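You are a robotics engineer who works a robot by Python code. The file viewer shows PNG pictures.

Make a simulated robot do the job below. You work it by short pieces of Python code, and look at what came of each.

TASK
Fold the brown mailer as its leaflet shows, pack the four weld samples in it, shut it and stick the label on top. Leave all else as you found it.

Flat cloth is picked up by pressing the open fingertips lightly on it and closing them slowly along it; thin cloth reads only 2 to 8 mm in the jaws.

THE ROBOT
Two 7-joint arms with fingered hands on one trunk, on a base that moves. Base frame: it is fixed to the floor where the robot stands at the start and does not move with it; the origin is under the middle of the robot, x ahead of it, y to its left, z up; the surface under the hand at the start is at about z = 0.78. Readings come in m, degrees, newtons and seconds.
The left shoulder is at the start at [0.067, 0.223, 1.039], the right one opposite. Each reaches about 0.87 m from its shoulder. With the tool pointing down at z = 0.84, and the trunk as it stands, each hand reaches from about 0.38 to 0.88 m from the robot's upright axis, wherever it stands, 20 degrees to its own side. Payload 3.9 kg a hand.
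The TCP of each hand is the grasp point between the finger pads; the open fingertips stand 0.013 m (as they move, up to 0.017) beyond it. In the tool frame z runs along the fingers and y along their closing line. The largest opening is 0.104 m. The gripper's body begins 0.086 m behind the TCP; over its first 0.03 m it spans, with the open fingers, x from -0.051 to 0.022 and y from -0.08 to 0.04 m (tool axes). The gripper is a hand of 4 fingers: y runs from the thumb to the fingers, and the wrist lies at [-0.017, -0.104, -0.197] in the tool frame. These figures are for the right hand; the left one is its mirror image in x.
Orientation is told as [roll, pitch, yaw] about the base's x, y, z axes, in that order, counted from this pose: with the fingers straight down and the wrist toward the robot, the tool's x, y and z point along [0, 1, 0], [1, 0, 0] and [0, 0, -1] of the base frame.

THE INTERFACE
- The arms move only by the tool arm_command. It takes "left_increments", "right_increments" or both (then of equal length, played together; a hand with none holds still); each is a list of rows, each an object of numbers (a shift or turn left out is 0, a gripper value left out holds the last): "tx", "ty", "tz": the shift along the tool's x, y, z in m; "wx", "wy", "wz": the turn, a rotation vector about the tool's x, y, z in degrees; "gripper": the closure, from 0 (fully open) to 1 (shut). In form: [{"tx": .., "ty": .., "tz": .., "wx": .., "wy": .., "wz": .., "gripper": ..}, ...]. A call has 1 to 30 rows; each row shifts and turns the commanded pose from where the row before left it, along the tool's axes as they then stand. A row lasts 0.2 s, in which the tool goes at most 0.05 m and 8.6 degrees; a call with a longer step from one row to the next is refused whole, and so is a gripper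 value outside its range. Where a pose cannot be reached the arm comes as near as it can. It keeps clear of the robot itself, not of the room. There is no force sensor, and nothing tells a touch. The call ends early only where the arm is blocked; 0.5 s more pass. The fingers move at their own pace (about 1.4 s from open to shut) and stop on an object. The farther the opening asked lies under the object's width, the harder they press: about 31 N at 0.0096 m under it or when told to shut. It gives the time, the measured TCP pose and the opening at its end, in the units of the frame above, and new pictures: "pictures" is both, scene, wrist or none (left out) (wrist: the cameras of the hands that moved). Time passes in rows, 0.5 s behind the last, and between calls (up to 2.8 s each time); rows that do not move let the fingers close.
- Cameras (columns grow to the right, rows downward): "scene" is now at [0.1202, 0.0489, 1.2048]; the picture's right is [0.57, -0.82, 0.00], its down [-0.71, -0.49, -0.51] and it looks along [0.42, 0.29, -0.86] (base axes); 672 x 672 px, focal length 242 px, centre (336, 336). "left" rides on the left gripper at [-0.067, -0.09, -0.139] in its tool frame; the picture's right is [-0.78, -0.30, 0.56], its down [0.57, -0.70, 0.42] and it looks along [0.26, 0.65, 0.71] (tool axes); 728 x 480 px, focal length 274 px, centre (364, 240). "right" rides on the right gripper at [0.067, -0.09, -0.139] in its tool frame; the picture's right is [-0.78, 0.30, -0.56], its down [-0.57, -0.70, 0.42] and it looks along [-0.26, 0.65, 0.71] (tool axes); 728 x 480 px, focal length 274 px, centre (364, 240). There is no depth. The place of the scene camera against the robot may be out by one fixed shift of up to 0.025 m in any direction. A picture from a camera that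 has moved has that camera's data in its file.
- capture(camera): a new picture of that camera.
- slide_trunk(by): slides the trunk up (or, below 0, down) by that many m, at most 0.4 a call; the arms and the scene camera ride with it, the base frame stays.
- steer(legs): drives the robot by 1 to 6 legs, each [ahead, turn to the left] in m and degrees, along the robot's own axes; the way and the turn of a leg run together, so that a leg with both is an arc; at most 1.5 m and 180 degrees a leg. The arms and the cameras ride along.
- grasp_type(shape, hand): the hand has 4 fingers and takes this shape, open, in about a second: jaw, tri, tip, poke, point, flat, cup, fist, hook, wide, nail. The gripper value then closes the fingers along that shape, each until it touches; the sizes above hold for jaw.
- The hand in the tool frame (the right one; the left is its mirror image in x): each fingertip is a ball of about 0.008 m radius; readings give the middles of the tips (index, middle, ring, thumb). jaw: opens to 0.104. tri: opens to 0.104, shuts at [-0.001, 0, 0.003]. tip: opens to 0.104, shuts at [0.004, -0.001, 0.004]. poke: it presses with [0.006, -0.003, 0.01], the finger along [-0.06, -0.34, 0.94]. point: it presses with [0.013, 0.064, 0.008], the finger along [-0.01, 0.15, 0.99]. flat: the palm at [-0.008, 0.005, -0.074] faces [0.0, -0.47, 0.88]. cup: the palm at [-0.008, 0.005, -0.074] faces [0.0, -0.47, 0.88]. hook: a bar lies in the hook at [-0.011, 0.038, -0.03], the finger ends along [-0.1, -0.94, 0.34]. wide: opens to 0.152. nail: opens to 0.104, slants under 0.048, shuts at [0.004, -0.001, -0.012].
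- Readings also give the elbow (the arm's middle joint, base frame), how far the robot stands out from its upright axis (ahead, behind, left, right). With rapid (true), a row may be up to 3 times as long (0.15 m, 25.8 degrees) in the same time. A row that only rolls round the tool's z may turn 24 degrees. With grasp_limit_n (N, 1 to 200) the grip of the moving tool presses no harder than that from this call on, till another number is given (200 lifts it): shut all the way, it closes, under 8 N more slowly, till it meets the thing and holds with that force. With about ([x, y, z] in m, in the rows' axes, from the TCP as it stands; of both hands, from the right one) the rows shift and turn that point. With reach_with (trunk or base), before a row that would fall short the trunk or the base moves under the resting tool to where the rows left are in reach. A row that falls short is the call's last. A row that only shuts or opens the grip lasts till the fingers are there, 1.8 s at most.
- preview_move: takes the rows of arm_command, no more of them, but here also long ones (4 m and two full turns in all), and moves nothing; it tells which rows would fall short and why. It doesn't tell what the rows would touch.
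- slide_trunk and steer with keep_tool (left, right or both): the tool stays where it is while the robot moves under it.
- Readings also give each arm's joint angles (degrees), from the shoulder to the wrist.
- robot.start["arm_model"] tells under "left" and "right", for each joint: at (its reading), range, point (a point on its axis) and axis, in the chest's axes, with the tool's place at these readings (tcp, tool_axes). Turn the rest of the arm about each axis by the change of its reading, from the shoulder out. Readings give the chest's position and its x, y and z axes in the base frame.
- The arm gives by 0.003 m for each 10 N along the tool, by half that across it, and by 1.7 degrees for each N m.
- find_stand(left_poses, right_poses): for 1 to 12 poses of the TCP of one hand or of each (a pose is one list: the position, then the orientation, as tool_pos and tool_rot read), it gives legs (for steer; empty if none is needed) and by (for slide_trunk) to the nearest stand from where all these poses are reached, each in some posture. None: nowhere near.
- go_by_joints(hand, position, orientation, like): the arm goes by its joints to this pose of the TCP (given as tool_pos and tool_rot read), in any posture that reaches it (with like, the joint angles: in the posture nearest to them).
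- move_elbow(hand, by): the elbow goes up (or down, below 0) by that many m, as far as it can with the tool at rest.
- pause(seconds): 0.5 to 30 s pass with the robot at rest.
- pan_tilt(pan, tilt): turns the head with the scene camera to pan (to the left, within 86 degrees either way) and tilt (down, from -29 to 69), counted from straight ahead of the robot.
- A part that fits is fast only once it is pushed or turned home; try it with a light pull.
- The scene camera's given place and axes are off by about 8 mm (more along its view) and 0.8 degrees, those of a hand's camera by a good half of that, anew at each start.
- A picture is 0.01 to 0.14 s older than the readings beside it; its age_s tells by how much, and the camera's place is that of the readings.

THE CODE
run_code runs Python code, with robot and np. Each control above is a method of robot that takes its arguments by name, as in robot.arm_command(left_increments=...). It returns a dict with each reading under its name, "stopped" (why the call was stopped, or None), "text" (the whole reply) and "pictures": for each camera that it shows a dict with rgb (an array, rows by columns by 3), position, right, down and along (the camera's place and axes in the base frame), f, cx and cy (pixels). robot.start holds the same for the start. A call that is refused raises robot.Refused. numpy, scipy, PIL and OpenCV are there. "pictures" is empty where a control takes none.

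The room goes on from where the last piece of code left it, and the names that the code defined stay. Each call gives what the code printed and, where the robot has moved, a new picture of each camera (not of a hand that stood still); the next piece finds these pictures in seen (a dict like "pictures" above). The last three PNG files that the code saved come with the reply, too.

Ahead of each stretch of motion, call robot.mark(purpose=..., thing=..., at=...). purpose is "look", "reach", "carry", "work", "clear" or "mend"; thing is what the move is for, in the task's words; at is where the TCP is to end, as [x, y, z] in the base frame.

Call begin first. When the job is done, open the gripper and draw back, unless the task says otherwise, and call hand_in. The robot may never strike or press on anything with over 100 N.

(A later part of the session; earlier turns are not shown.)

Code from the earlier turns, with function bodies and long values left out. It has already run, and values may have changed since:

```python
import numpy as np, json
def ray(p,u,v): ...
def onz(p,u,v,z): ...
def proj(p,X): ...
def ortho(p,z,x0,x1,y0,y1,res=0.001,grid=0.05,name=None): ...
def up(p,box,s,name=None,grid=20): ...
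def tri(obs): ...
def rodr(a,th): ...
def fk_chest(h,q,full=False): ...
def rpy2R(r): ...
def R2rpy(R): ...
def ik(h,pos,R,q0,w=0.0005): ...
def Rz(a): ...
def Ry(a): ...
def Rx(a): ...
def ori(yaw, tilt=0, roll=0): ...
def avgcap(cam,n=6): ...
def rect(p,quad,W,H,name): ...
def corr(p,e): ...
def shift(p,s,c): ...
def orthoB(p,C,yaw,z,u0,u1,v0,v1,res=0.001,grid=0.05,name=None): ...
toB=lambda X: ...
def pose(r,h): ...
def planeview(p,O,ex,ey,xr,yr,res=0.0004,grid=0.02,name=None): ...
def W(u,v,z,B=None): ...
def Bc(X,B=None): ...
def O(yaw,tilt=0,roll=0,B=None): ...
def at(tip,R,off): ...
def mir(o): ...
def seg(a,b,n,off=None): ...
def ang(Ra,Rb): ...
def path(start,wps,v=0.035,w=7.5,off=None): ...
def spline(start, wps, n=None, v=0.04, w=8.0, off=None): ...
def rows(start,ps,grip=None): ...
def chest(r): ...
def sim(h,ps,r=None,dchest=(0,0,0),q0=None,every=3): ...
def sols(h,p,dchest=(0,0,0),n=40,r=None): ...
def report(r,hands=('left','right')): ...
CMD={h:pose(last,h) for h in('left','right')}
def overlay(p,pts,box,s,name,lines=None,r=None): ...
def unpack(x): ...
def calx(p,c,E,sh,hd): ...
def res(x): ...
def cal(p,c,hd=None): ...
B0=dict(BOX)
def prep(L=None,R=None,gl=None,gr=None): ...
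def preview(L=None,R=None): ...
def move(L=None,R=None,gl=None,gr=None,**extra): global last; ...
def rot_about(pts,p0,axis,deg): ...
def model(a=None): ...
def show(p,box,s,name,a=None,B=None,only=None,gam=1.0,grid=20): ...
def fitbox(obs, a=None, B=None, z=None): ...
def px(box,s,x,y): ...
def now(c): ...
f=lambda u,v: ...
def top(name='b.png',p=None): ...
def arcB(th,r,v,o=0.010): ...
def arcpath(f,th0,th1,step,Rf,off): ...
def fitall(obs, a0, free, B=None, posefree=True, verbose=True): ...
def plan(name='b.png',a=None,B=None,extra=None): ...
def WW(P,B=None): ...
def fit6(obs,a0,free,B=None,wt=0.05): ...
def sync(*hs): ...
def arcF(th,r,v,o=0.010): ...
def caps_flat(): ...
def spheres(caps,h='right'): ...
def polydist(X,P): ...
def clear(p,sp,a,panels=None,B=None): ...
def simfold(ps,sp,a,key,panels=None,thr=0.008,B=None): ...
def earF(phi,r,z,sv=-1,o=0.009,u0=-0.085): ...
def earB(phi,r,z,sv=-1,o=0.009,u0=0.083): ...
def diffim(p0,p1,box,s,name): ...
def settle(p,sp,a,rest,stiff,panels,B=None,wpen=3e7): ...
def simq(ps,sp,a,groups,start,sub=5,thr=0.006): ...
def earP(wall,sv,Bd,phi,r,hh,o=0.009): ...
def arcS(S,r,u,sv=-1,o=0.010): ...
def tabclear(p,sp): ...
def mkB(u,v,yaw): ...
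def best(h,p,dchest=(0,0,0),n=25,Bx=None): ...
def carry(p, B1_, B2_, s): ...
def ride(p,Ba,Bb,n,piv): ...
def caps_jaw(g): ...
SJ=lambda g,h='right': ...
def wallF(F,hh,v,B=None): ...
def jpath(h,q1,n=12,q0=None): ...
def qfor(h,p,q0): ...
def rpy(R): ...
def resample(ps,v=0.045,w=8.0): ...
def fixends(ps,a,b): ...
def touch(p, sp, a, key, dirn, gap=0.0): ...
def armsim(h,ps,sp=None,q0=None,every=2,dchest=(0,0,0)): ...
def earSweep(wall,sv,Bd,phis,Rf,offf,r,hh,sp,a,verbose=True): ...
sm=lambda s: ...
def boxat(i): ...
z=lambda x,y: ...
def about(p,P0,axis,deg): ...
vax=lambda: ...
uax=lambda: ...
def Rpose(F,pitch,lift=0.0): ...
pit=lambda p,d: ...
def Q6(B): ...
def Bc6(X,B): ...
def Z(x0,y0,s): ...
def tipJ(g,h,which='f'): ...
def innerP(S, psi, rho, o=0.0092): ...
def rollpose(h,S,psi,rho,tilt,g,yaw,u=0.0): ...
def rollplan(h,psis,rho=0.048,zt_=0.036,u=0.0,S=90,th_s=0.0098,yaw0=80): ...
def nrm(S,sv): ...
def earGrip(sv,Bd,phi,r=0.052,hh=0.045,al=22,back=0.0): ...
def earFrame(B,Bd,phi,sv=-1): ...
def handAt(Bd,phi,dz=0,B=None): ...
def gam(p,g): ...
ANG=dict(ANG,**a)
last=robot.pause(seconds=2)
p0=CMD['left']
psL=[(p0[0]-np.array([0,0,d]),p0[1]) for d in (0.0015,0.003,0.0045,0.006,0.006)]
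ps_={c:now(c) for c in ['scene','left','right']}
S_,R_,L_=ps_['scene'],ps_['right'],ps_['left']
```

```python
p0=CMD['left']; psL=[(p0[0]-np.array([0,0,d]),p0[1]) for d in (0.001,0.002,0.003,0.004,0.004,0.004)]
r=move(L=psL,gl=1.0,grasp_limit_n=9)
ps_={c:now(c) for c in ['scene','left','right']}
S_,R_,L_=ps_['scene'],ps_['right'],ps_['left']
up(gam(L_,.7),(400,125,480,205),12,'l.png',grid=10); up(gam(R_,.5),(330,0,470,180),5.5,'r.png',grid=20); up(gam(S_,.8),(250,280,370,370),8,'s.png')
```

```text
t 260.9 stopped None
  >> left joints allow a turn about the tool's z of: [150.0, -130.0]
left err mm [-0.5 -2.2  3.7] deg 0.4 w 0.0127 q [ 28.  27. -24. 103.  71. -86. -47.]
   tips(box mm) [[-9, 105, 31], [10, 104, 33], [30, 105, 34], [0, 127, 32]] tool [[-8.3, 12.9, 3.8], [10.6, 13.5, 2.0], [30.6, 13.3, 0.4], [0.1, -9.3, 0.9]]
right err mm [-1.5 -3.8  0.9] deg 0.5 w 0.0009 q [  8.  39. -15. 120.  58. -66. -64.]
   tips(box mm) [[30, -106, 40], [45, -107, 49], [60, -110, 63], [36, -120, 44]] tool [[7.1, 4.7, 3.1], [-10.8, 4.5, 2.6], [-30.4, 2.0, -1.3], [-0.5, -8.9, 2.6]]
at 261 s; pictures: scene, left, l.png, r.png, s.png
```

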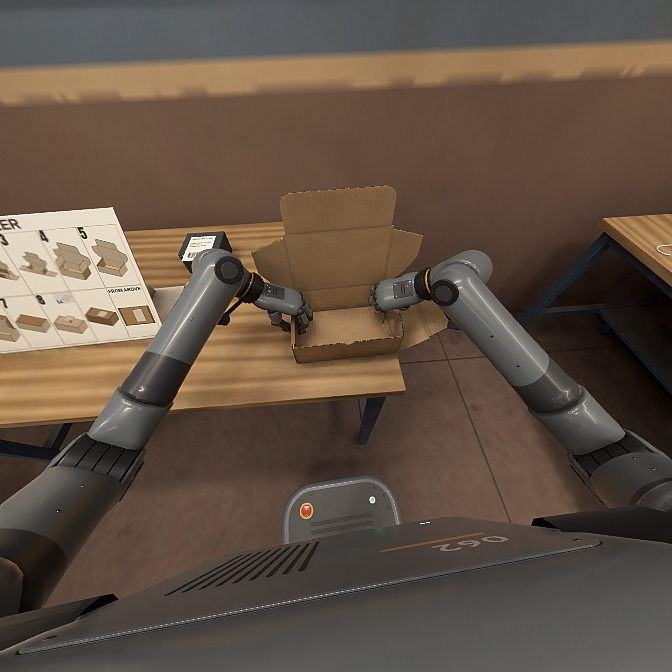

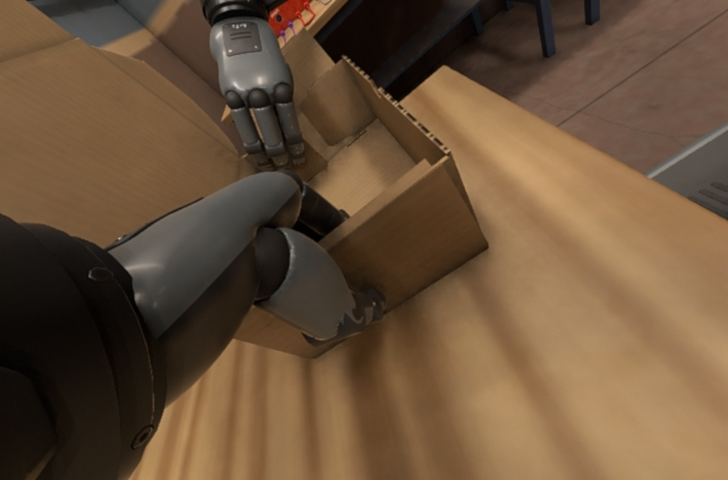

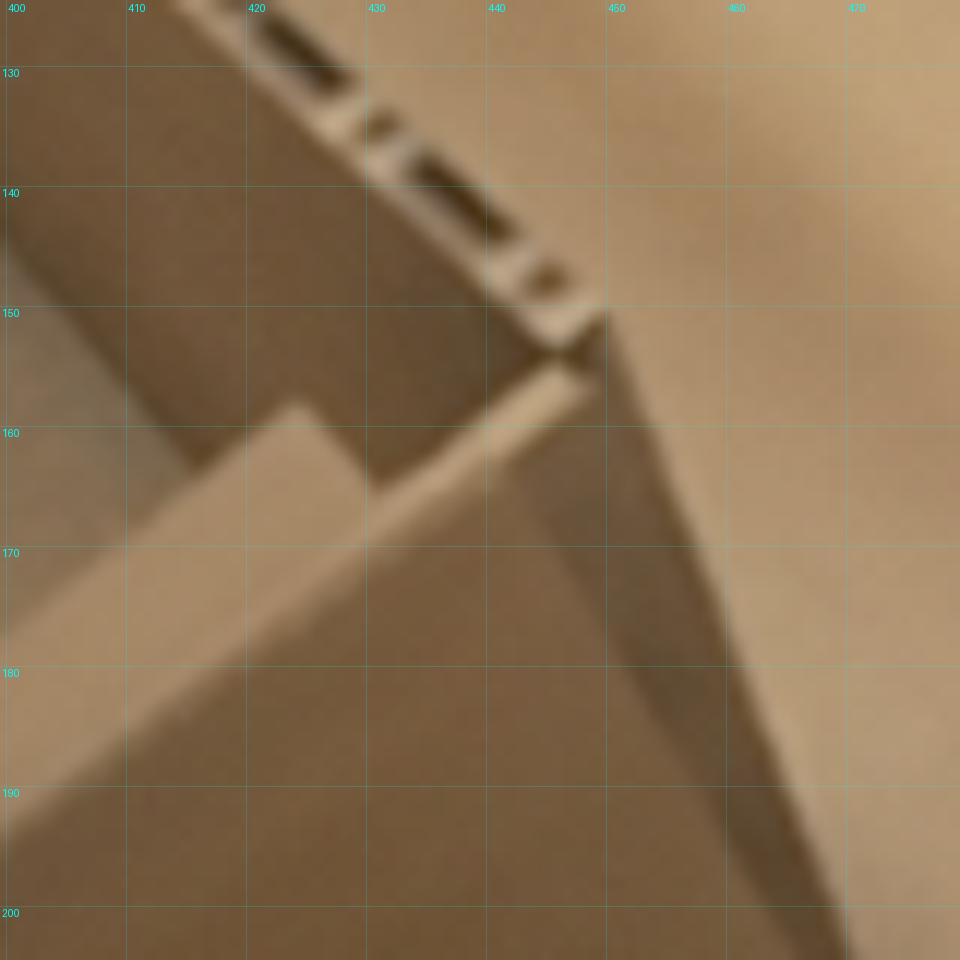

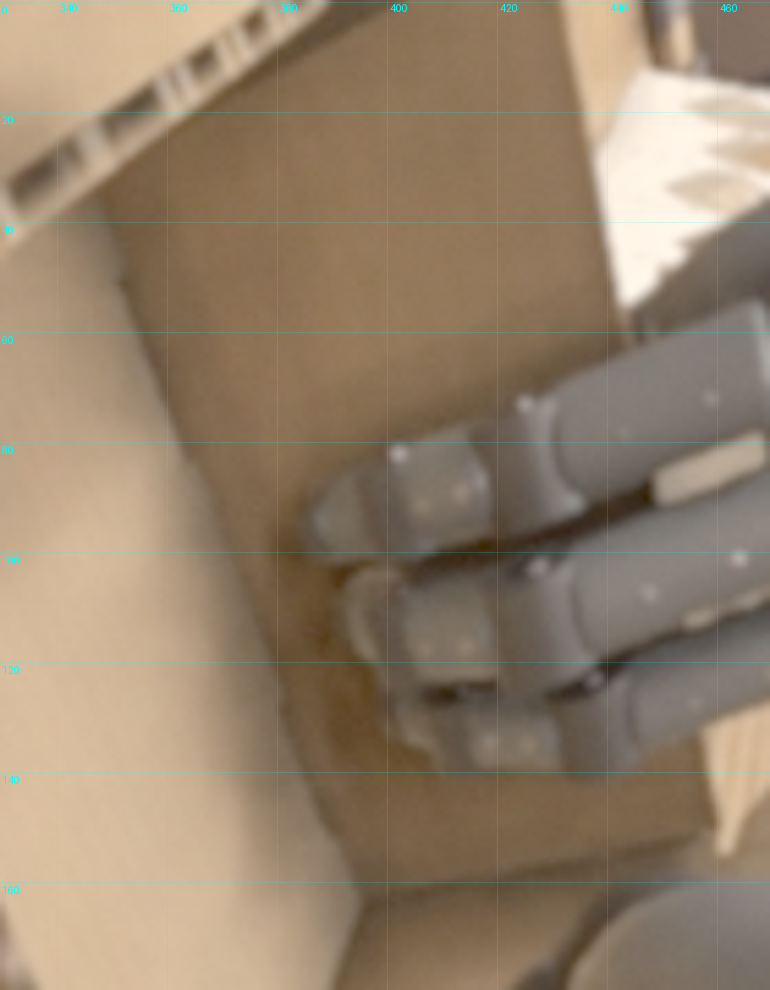

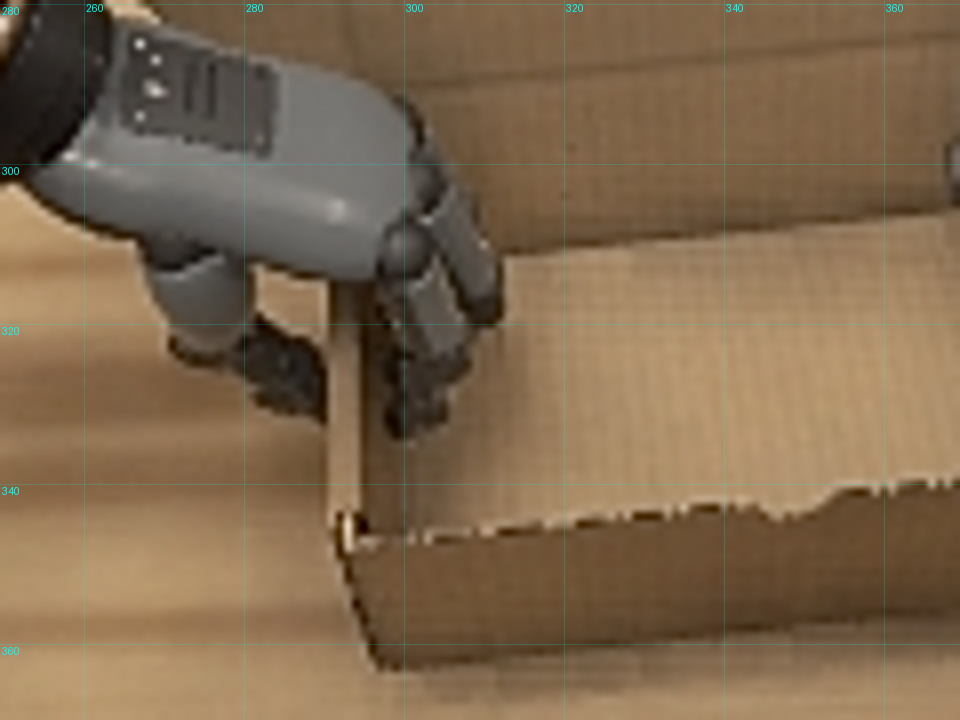

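```python
dv=Rz(B0['yaw'])@np.array([0.005,0.035,0])
ss=[0,0.2,0.5,0.8,1,1]
psL=[(CMD['left'][0]+dv*s+np.array([0,0,dz]),CMD['left'][1]) for s,dz in zip(ss,[0.003,0.003,0.003,0.003,0.003,0.001])]
psR=[(CMD['right'][0]+dv*s+np.array([0,0,0.0007])-vax()*0.002,CMD['right'][1]) for s in ss]
robot.mark(purpose='carry',thing='mailer, in from the table edge',at=list(map(float,psL[-1][0])))
r=move(L=psL,R=psR)
ps_={c:now(c) for c in ['scene','left','right']}
S_,R_,L_=ps_['scene'],ps_['right'],ps_['left']
up(gam(S_,.8),(220,210,440,370),4.8,'s.png'); up(gam(R_,.6),(130,0,580,380),2.4,'r.png',grid=40); up(gam(L_,.8),(220,20,540,380),2.9,'l.png',grid=40)
```

```text
t 262.4 stopped None
  >> left joints allow a turn about the tool's z of: [150.0, -140.0]
  >> right joints allow a turn about the tool's z of: [70.0, -230.0]
left err mm [-2.3 -2.7  3.1] deg 0.4 w 0.0086 q [ 26.  30. -21. 102.  74. -87. -50.]
   tips(box mm) [[-6, 140, 31], [12, 140, 32], [32, 139, 35], [2, 161, 31]] tool [[-7.8, 12.7, 4.4], [11.1, 12.1, 2.6], [30.6, 13.3, 0.4], [0.5, -8.9, 2.1]]
right err mm [-0.3 -2.8  0.7] deg 0.4 w 0.0009 q [ 11.  36. -20. 120.  53. -66. -60.]
   tips(box mm) [[35, -72, 39], [50, -73, 50], [65, -76, 63], [41, -86, 44]] tool [[7.2, 4.3, 3.8], [-10.8, 4.5, 2.6], [-30.4, 2.0, -1.3], [-0.5, -8.9, 2.6]]
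at 262 s; pictures: scene, right, left, s.png, r.png, l.png
```

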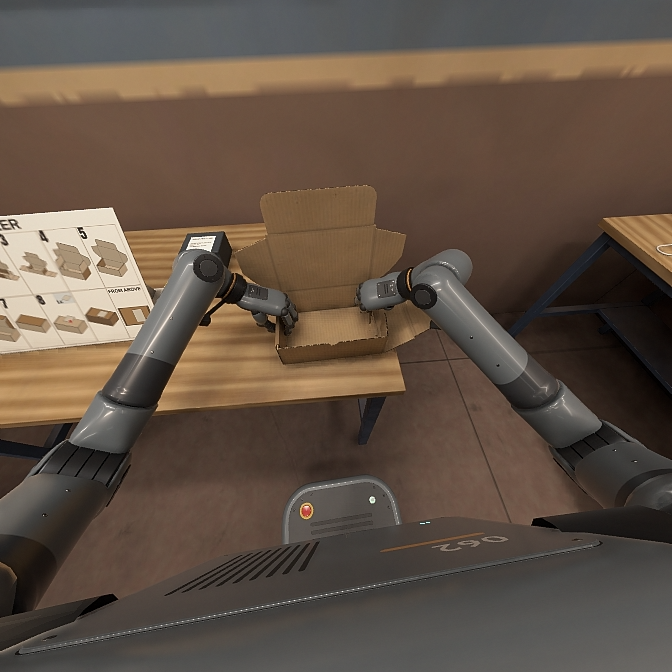

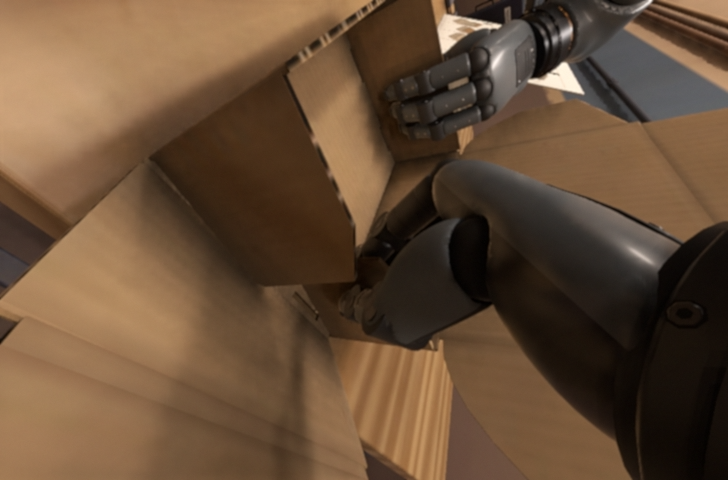

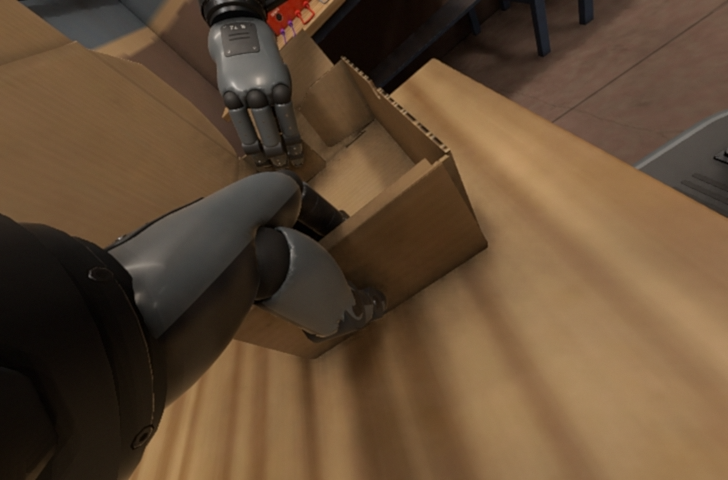

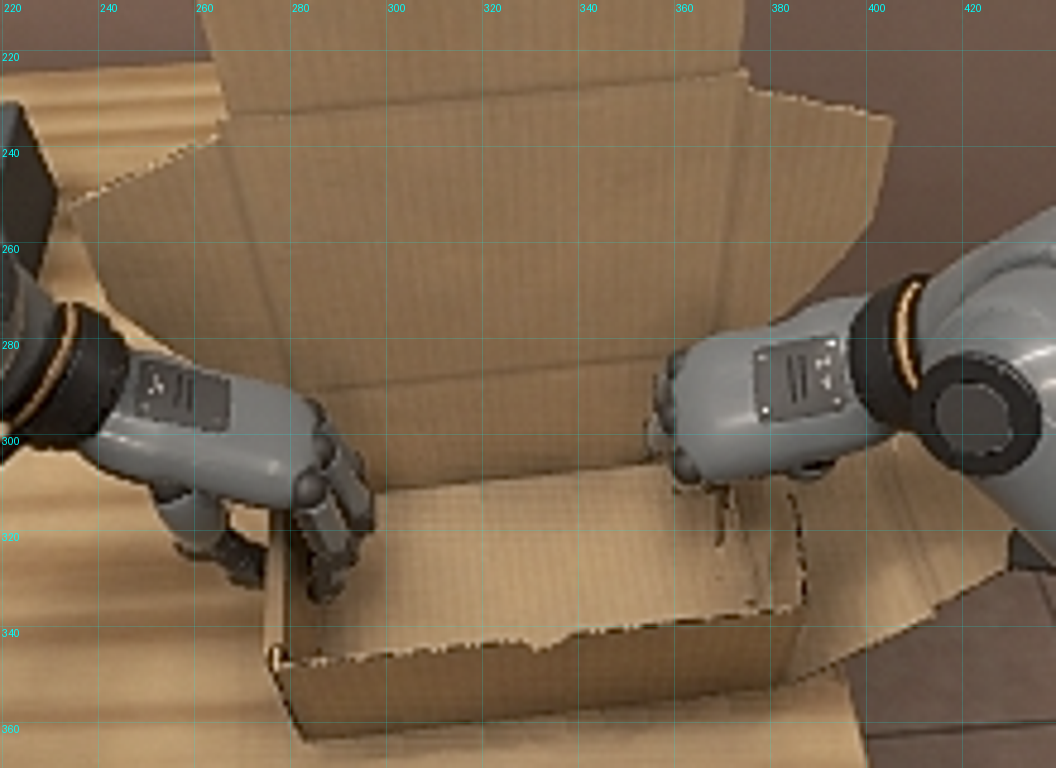

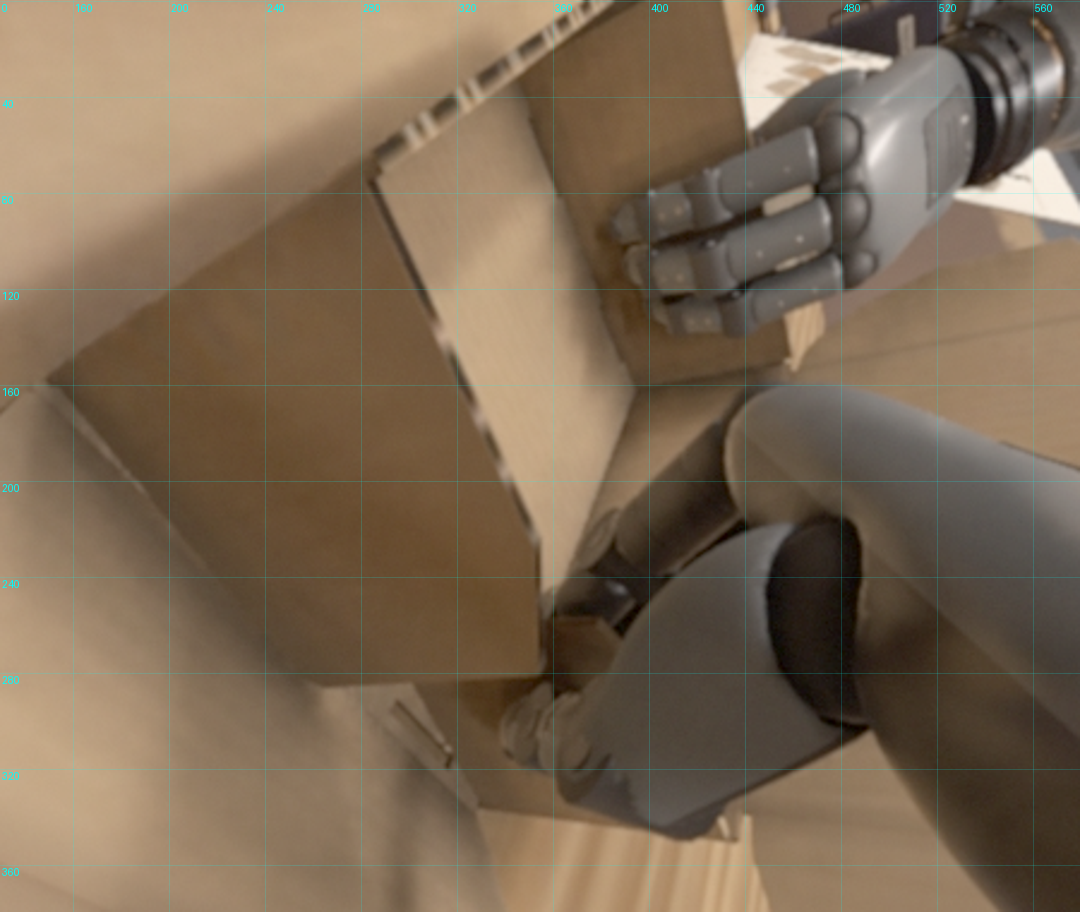

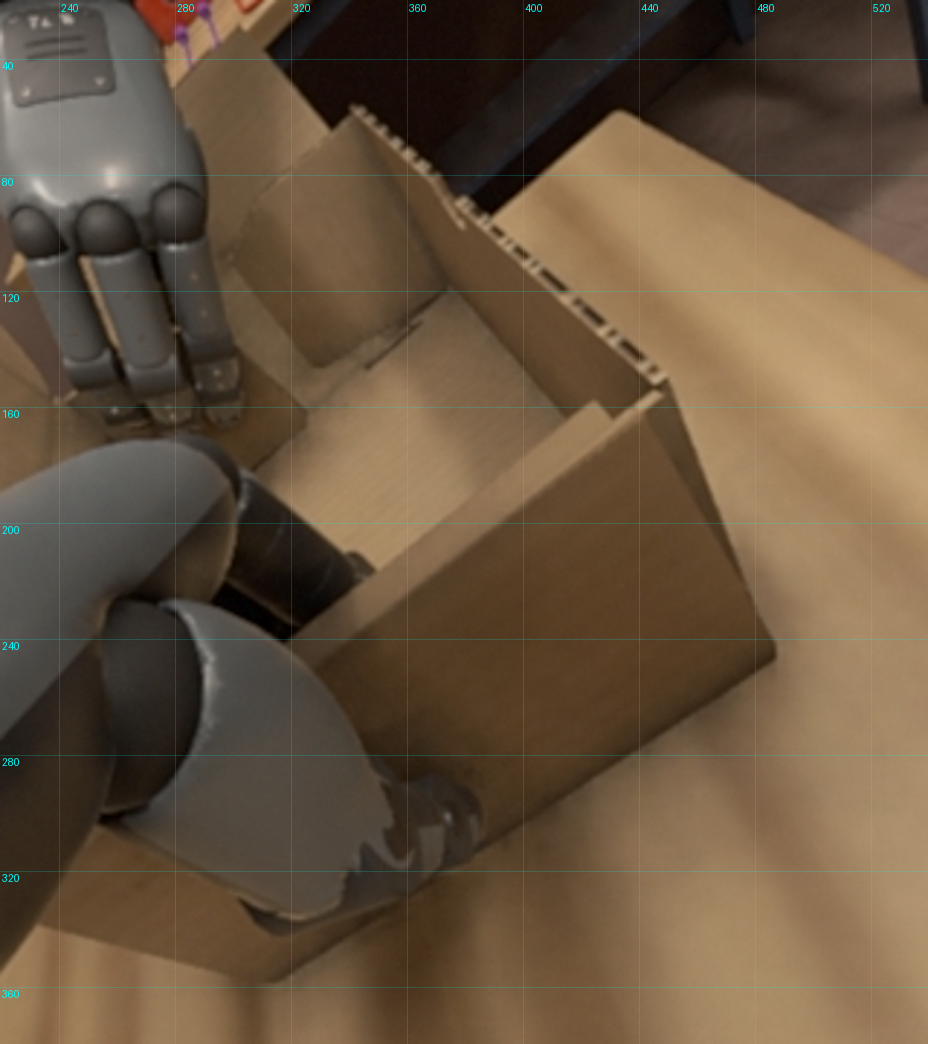

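```python
zs=Z(220,210,4.8); zr=Z(130,0,2.4); zl=Z(220,20,2.9)
obs=[(S_,zs(218,120),'lid',2),(S_,zs(747,71),'lid',1),(S_,zs(66,207),'dL',5),(S_,zs(894,119),'dR',5),(S_,zs(274,665),'F',2),(S_,zs(805,605),'F',1),(S_,zs(304,741),'base',3),(S_,zs(935,615),'SR',1),(S_,zs(790,495),'eFR',3),
(R_,zr(374,160),'F',1),(R_,zr(45,381),'base',0),(R_,zr(478,805),'base',1),(R_,zr(422,733),'sRB',None),(R_,zr(541,674),'eFR',3),(R_,zr(735,838),'B',1),(R_,zr(597,617),'eBR',3),
(L_,zl(775,655),'base',3),(L_,zl(666,380),'F',2),(L_,zl(355,108),'F',1),(L_,zl(271,982),'base',2),(L_,zl(447,288),'base',0),(L_,zl(248,29),'IR',1),(L_,zl(393,346),'sRF',None)]
BN,a=fitall(obs,ANG,['B','lid','F','SR','IR','eFR','eBR'],B=mkB(0.01,-0.09,-1.5))
BOX=BN; ANG=dict(ANG,**a); ANG.update(SL=90,IL=180)
report(last)
c0=CMD['right']
l1=(c0[0]+np.array([0,0,0.002]),c0[1])
x0=Bc(c0[0]); 
R2=O(88,5,-12); R3=O(86,24,0)
sp=SJ(0.25)
st=[touch(rollpose('right',S,0,0.05,tl,0.25,yw,u=0.0),sp,dict(ANG,SR=S,IR=0),'IR',nrm(S,-1)) for S,tl,yw in ((30,26,86),(42,31,86),(54,35,86),(66,38,86),(78,40,86))]
wps=[(W(x0[0]-0.004,x0[1]-0.002,0.102),seg(c0,(c0[0],R2),3)[0][1]),(W(0.005,-0.19,0.15),R2),at(W(0,-0.275,0.155),O(87,16,-4),tipJ(.5,'right')),at(W(0,-0.303,0.105),R3,tipJ(.4,'right')),st[0]]
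psR=[l1,l1]+spline(l1,wps,v=0.033)
gr=[0.68]*6+[0.55,0.4,0.25]
for i,p in enumerate(psR):
    g=gr[min(i,len(gr)-1)]; c=clear(p,SJ(g),dict(ANG,eBR=88 if i>1 else ANG['eBR'])); print(i,np.round(Bc(p[0]+p[1]@tipJ(g,'right'))*1000),{k:(int(d*1000),str(w)) for k,(d,w) in c.items() if d<0.016},tabclear(p,SJ(g)))
armsim('right',psR+st[1:],every=3)
```

```text
box in B0 [ 0.0131 -0.0887  0.    ] -1.59 {'B': np.float64(89.9), 'lid': np.float64(-1.6), 'F': np.float64(84.5), 'SR': np.float64(35.1), 'IR': np.float64(4.6), 'eFR': np.float64(80.4), 'eBR': np.float64(106.4)} res [-0.4 -1.3  0.6 -0.4  0.2 -0.9  1.3  2.2 -0.8  0.6  0.8  0.7 -0.3 -0.1
 -0.3  0.3  0.7  0.4  2.6  1.  -1.2  3.8 -0.1  5.6  0.4  2.4 -3.4 -2.
 -0.3  2.7 -0.7 -0.4  3.8  2.2  4.1  0.8  1.3 -3.  -0.8  4.   5.1 -1.5
 -0.1  0.1  1.5  0.9]
t 262.4 stopped None
  >> left joints allow a turn about the tool's z of: [150.0, -140.0]
  >> right joints allow a turn about the tool's z of: [70.0, -230.0]
left err mm [-2.4 -2.7  3.1] deg 0.4 w 0.0086 q [ 26.  30. -21. 102.  74. -87. -50.]
   tips(box mm) [[-11, 107, 31], [8, 108, 32], [28, 106, 35], [-2, 129, 31]] tool [[-7.8, 12.7, 4.4], [11.1, 12.1, 2.6], [30.6, 13.3, 0.4], [0.5, -8.9, 2.1]]
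right err mm [-0.4 -2.8  0.7] deg 0.4 w 0.0009 q [ 11.  36. -20. 120.  53. -66. -60.]
   tips(box mm) [[29, -105, 39], [44, -106, 50], [59, -109, 63], [35, -119, 44]] tool [[7.2, 4.3, 3.8], [-10.8, 4.5, 2.6], [-30.4, 2.0, -1.3], [-0.5, -8.9, 2.6]]
0 [ 46. -83.  50.] {'eFR': (12, 'th2'), 'B': (10, 'ring'), 'eBR': (13, 'idx')} (34, 'idx')
1 [ 46. -83.  50.] {'eFR': (12, 'th2'), 'B': (10, 'ring'), 'eBR': (13, 'idx')} (34, 'idx')
2 [ 44. -83.  82.] {'B': (15, 'ring'), 'eBR': (0, 'th'), 'lid': (12, 'ring')} (67, 'idx')
3 [ 40. -89. 113.] {'lid': (15, 'ring')} (99, 'idx')
4 [  33. -112.  134.] {} (121, 'idx')
5 [  24. -141.  146.] {} (135, 'idx')
6 [  16. -165.  151.] {} (141, 'idx')
7 [   9. -189.  154.] {} (147, 'idx')
8 [   5. -214.  156.] {} (157, 'idx')
9 [   2. -247.  158.] {} (172, 'idx')
10 [  -0. -277.  151.] {} (184, 'idx')
11 [   0. -292.  124.] {} (174, 'mid')
12 [   0. -295.   94.] {} (157, 'mid')
13 [   0. -284.   64.] {} (132, 'mid')
14 [  -0. -264.   39.] {} (103, 'mid')
right 0 [11, 36, -20, 120, 53, -66, -60] err 0.0 margin 24 wrist [-0.05 -0.3   0.22] leaf 616
right 3 [19, 38, -14, 121, 65, -79, -53] err 0.0 margin 23 wrist [-0.03 -0.31  0.29] leaf 634
right 6 [19, 44, 2, 115, 86, -93, -54] err 0.0 margin 22 wrist [-0.02 -0.41  0.33] leaf 727
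right 9 [16, 46, 14, 101, 99, -102, -63] err 0.0 margin 13 wrist [-0.02 -0.53  0.31] leaf 843
right 12 [17, 44, 16, 81, 102, -106, -76] err 0.0 margin 9 wrist [-0.01 -0.6   0.21] leaf 872
right 15 [14, 38, 15, 83, 104, -102, -77] err 0.0 margin 13 wrist [-0.01 -0.57  0.17] leaf 845
right 18 [13, 32, 14, 96, 108, -96, -66] err 0.0 margin 19 wrist [-0.01 -0.5   0.19] leaf 794
at 262 s; pictures: none, as the robot has not moved
```

```python
robot.mark(purpose='reach',thing='right inner wall of the mailer',at=list(map(float,st[0][0])))
r=move(R=psR,gr=gr,grasp_limit_n=25)
ps_={c:now(c) for c in ['scene','left','right']}
a=dict(ANG,eBR=85,B=87)
show(ps_['scene'],(240,230,480,380),4.2,'s.png',a=a,grid=20,gam=.8)
show(ps_['left'],(180,0,400,200),4.6,'l.png',a=a,grid=40,gam=.7,only=['eBR','eFR','SR','B','F'])
```

```text
t 266.0 stopped None
  >> right joints allow a turn about the tool's z of: [230.0, -100.0]
left err mm [-1.5 -2.   1.6] deg 0.4 w 0.0098 q [ 26.  30. -21. 102.  74. -87. -51.]
   tips(box mm) [[-10, 108, 29], [9, 108, 31], [28, 107, 33], [-1, 129, 30]] tool [[-7.8, 12.7, 4.4], [11.1, 12.5, 2.6], [30.6, 13.3, 0.4], [0.5, -8.9, 2.1]]
right err mm [-3.2 -3.8 -0.2] deg 0.5 w 0.0745 q [ 14.  44.   8.  79. 104. -99. -82.]
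   tips(box mm) [[-25, -267, 38], [-2, -267, 37], [20, -272, 42], [-20, -352, -2]] tool [[11.0, 46.4, 4.1], [-11.6, 46.9, 4.8], [-33.9, 46.3, -0.5], [-0.5, -47.4, 3.5]]
at 266 s; pictures: scene, right, s.png, l.png
```

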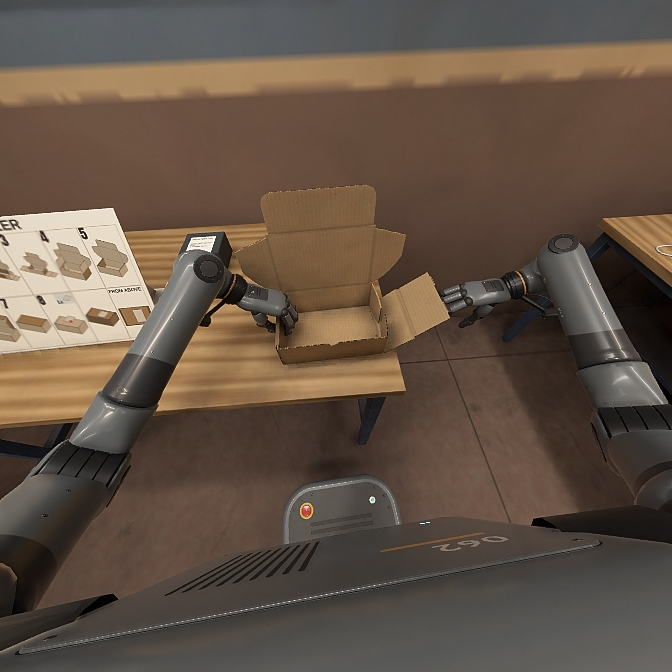

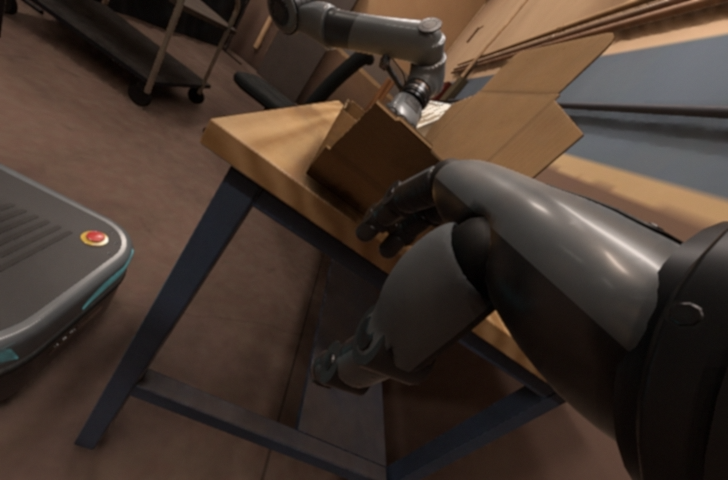

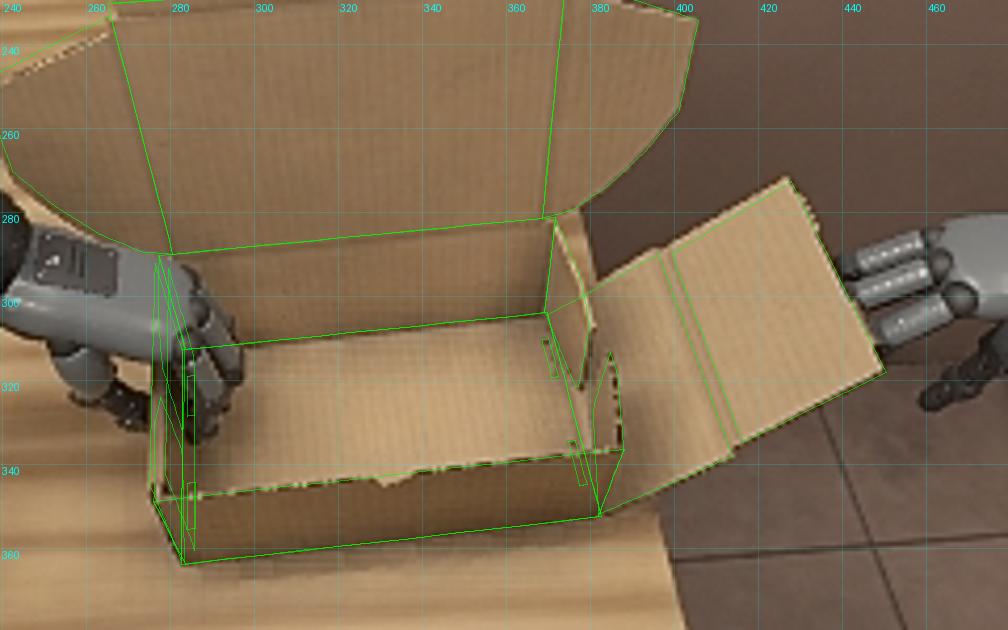

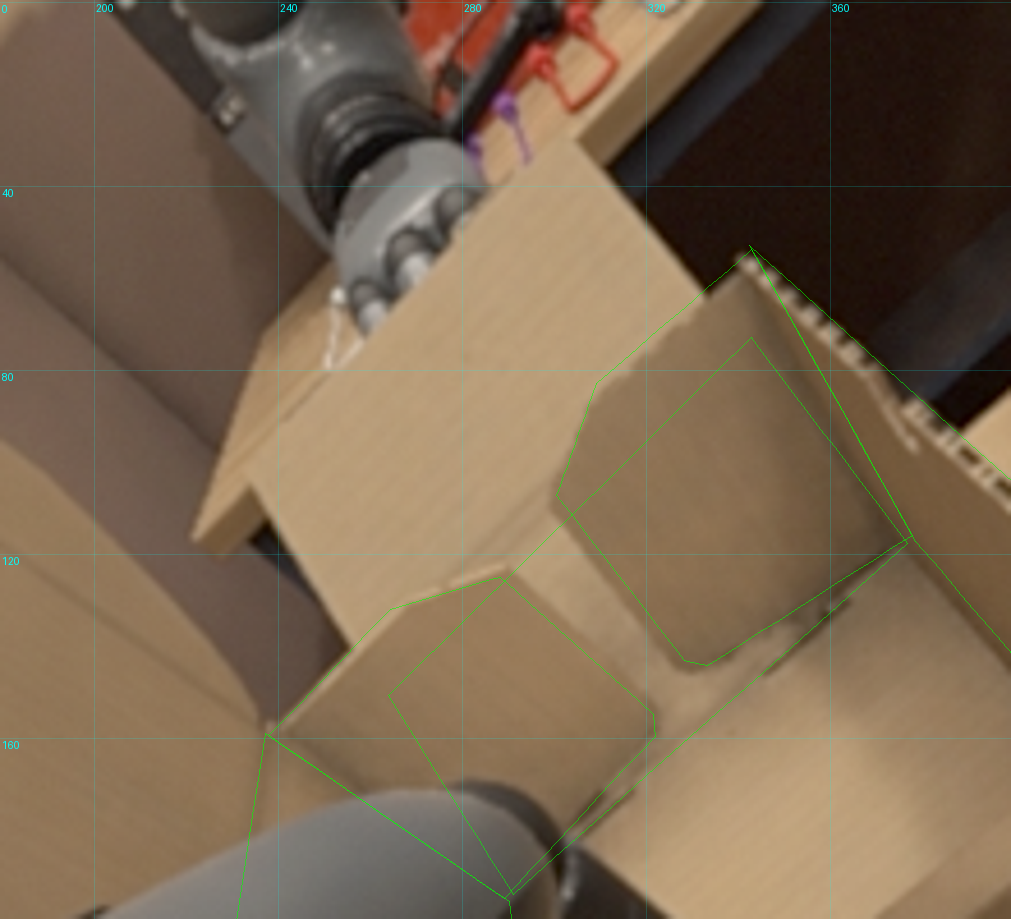

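```python
ANG.update(eBR=85,B=87.5)
st=[touch(rollpose('right',S,0,0.05,tl,0.25,yw,u=0.005),sp,dict(ANG,SR=S,IR=0),'IR',nrm(S,-1)) for S,tl,yw in ((38,29,86),(46,32,86),(55,35,86),(65,38,86),(75,40,86),(85,40,86))]
robot.mark(purpose='work',thing='right side wall of the mailer',at=list(map(float,st[-1][0])))
r=move(L=[(CMD['left'][0]-np.array([0,0,0.002]),CMD['left'][1])],R=st)
ps_={c:now(c) for c in ['scene','left','right']}
a=dict(ANG,SR=84,IR=3,eBR=89,eFR=89)
show(ps_['scene'],(240,230,480,380),4.2,'s.png',a=a,grid=20,gam=.8)
show(ps_['left'],(180,0,400,200),4.6,'l.png',a=a,grid=40,gam=.7,only=['eBR','eFR','SR','B','F'])
```

```text
t 267.7 stopped None
  >> left joints allow a turn about the tool's z of: [150.0, -140.0]
  >> right joints allow a turn about the tool's z of: [210.0, -120.0]
left err mm [-1.7 -1.4  3.8] deg 0.4 w 0.01 q [ 26.  30. -21. 102.  74. -87. -51.]
   tips(box mm) [[-10, 109, 31], [9, 108, 31], [28, 108, 33], [-2, 130, 30]] tool [[-7.6, 12.4, 2.8], [11.1, 12.5, 2.6], [30.6, 13.3, 0.4], [0.5, -8.9, 2.1]]
right err mm [-0.2 -1.9 -0.5] deg 0.4 w 0.0745 q [ 13.  37.   9.  97. 112. -90. -66.]
   tips(box mm) [[-17, -146, 139], [6, -147, 138], [28, -152, 142], [-11, -219, 79]] tool [[11.0, 46.4, 4.1], [-11.6, 46.9, 4.8], [-33.9, 46.3, -0.5], [-0.5, -47.4, 3.5]]
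at 268 s; pictures: scene, right, s.png, l.png
```

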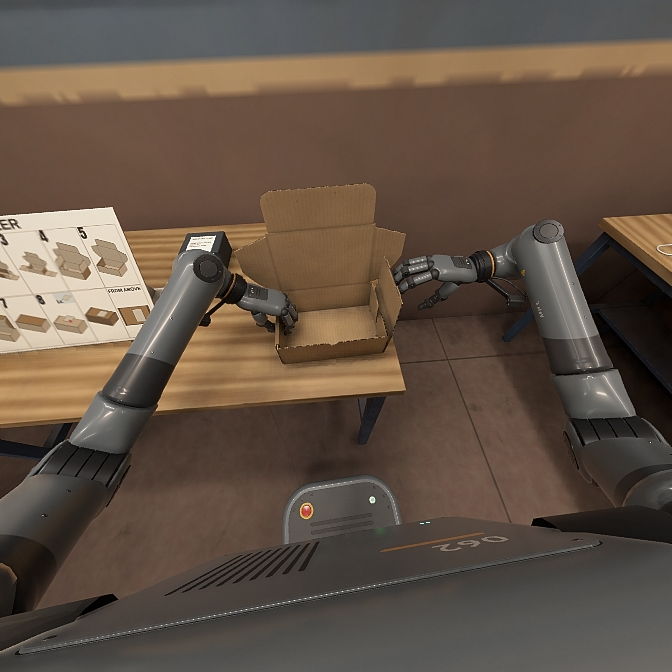

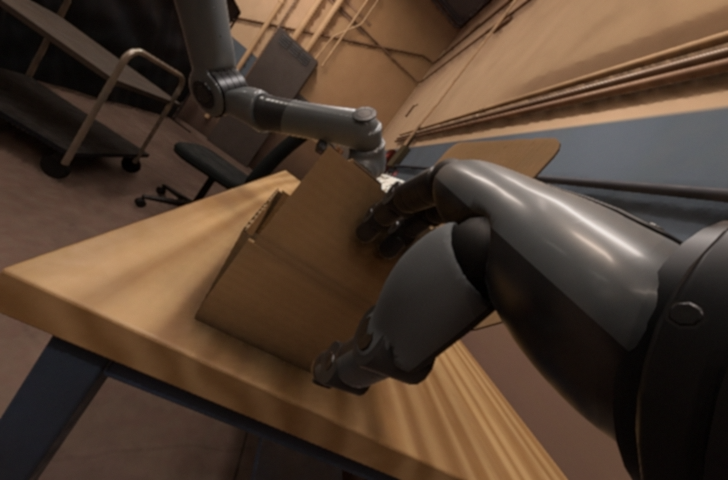

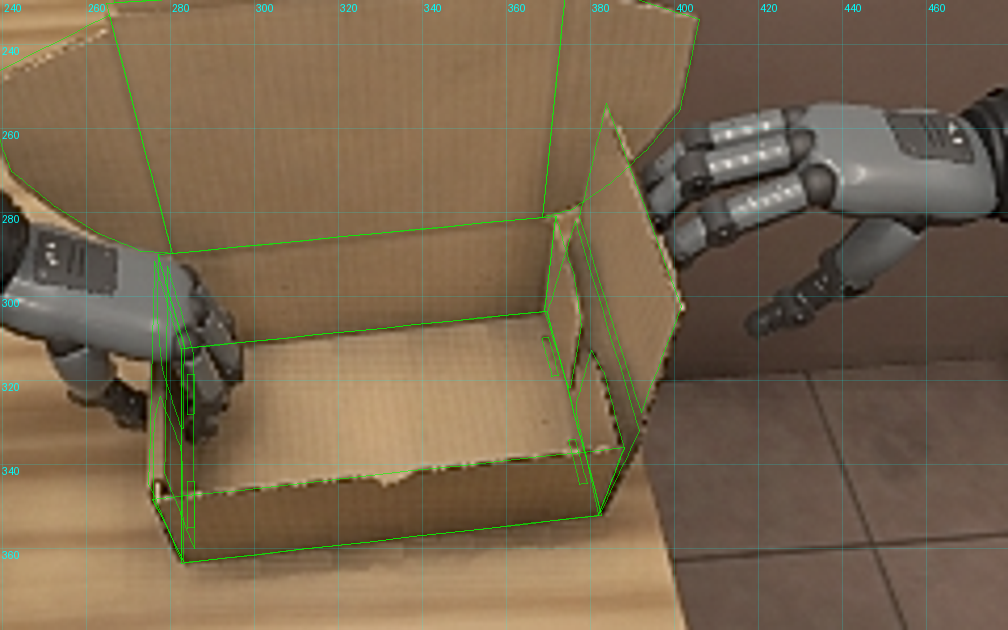

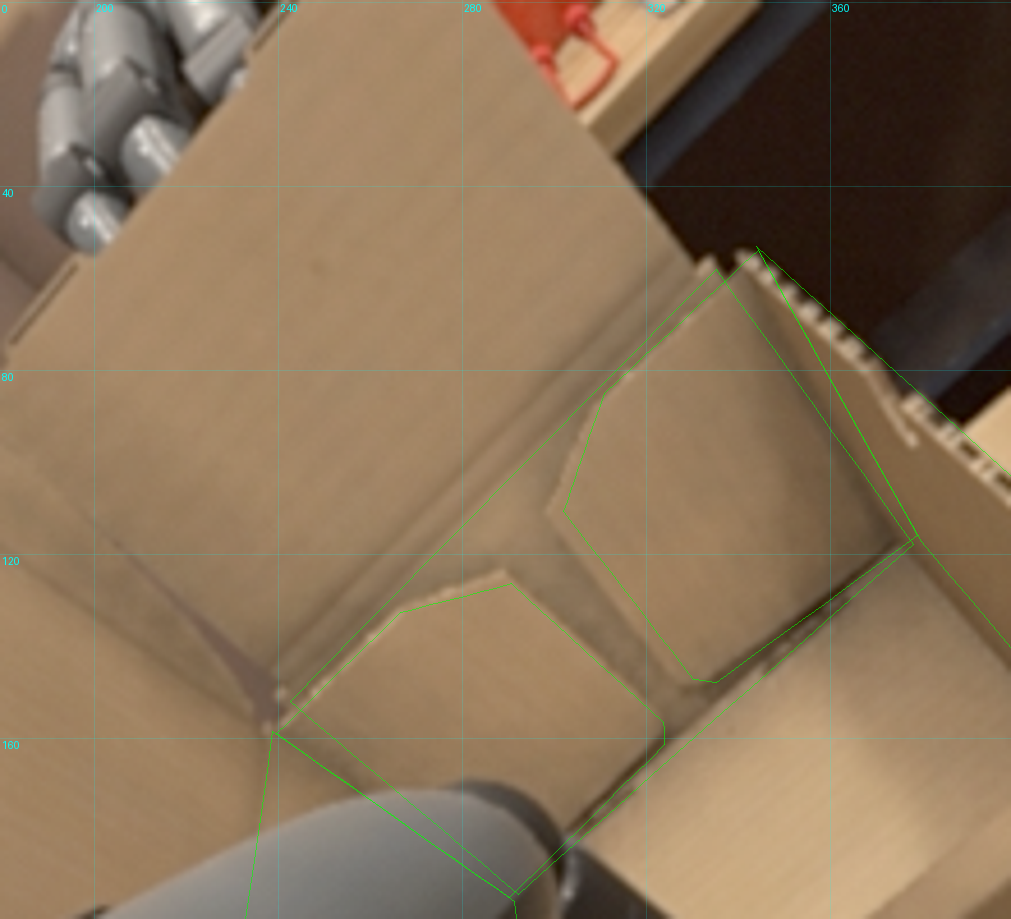

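```python
pl1=rollplan('right',np.arange(0,109,12),rho=0.05,u=0.006,yaw0=86,zt_=0.038)
ps1=[touch(p,SJ(g),dict(ANG,SR=90,IR=psi),'IR',nrm(90+psi,-1)) for p,g,tl,psi in pl1]
pl2=[rollplan('right',[psi],rho=rho,u=0.006,zt_=zt2,th_s=0.0095)[0] for psi,rho,zt2 in zip(np.arange(116,181,8),np.linspace(0.051,0.048,9),np.linspace(0.038,0.033,9))]
psR=ps1+[x_[0] for x_ in pl2]; gr=[x_[1] for x_ in pl1+pl2]
psR[-1]=(psR[-1][0]-vax()*0.002,psR[-1][1])
for i in (7,8,9,10,11,18): print(np.round(Bc(psR[i][0])*1000),round(gr[i],2),{k:(int(d*1000),str(w)) for k,(d,w) in clear(psR[i],SJ(gr[i]),dict(ANG,SR=90,IR=(pl1+pl2)[i][3])).items() if d<0.02 and k[0] in 'dlBF'})
robot.mark(purpose='work',thing='right inner wall of the mailer',at=list(map(float,psR[-1][0])))
r=move(R=psR+[psR[-1]],gr=gr+[1.0],grasp_limit_n=22)
last=robot.pause(seconds=1.5); report(last)
ps_={c:now(c) for c in ['scene','left','right']}
S_,R_,L_=ps_['scene'],ps_['right'],ps_['left']
up(gam(S_,.8),(240,250,440,380),5,'s.png'); up(gam(R_,.7),(200,100,460,360),4,'r.png',grid=20); up(gam(L_,.6),(200,20,400,220),5,'l.png',grid=20)
```

```text
[  -5. -104.   74.] 0.28 {}
[  -5. -102.   68.] 0.33 {}
[  -5. -102.   63.] 0.39 {}
[  -5. -102.   59.] 0.44 {}
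[  -5. -103.   55.] 0.49 {}
[  -5. -121.   38.] 0.91 {}
t 272.8 stopped None
  >> right joints allow a turn about the tool's z of: [150.0, -150.0]
left err mm [-1.5 -1.5  3.6] deg 0.5 w 0.0094 q [ 26.  30. -21. 102.  74. -87. -51.]
   tips(box mm) [[-11, 107, 30], [9, 108, 30], [28, 107, 33], [-1, 130, 30]] tool [[-8.4, 13.5, 3.8], [10.8, 13.1, 3.3], [30.6, 13.3, 0.4], [0.5, -8.9, 2.1]]
right err mm [-1.4 -0.2  0.5] deg 0.6 w 0.0259 q [ 22.  40. -18. 106.  82. -85. -52.]
   tips(box mm) [[-15, -99, 37], [4, -98, 37], [26, -95, 41], [-7, -134, 37]] tool [[8.7, 22.2, 3.7], [-10.5, 23.1, 3.5], [-32.6, 27.0, -0.7], [1.0, -12.5, 0.8]]
t 274.3 stopped None
left err mm [-1.4 -1.6  3.6] deg 0.5 w 0.0093 q [ 26.  30. -21. 102.  74. -87. -51.]
   tips(box mm) [[-10, 109, 29], [9, 109, 29], [28, 107, 33], [-1, 130, 30]] tool [[-7.8, 11.8, 4.4], [11.5, 11.6, 4.2], [30.6, 13.3, 0.4], [0.5, -8.9, 2.1]]
right err mm [-1.1 -1.8 -0.5] deg 0.6 w 0.0198 q [ 22.  40. -18. 106.  82. -85. -52.]
   tips(box mm) [[-15, -106, 36], [5, -105, 35], [25, -104, 39], [-7, -132, 37]] tool [[8.5, 17.3, 3.1], [-11.0, 18.0, 3.5], [-30.9, 19.1, -0.2], [0.4, -8.8, -0.2]]
at 275 s; pictures: scene, right, s.png, r.png, l.png
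```

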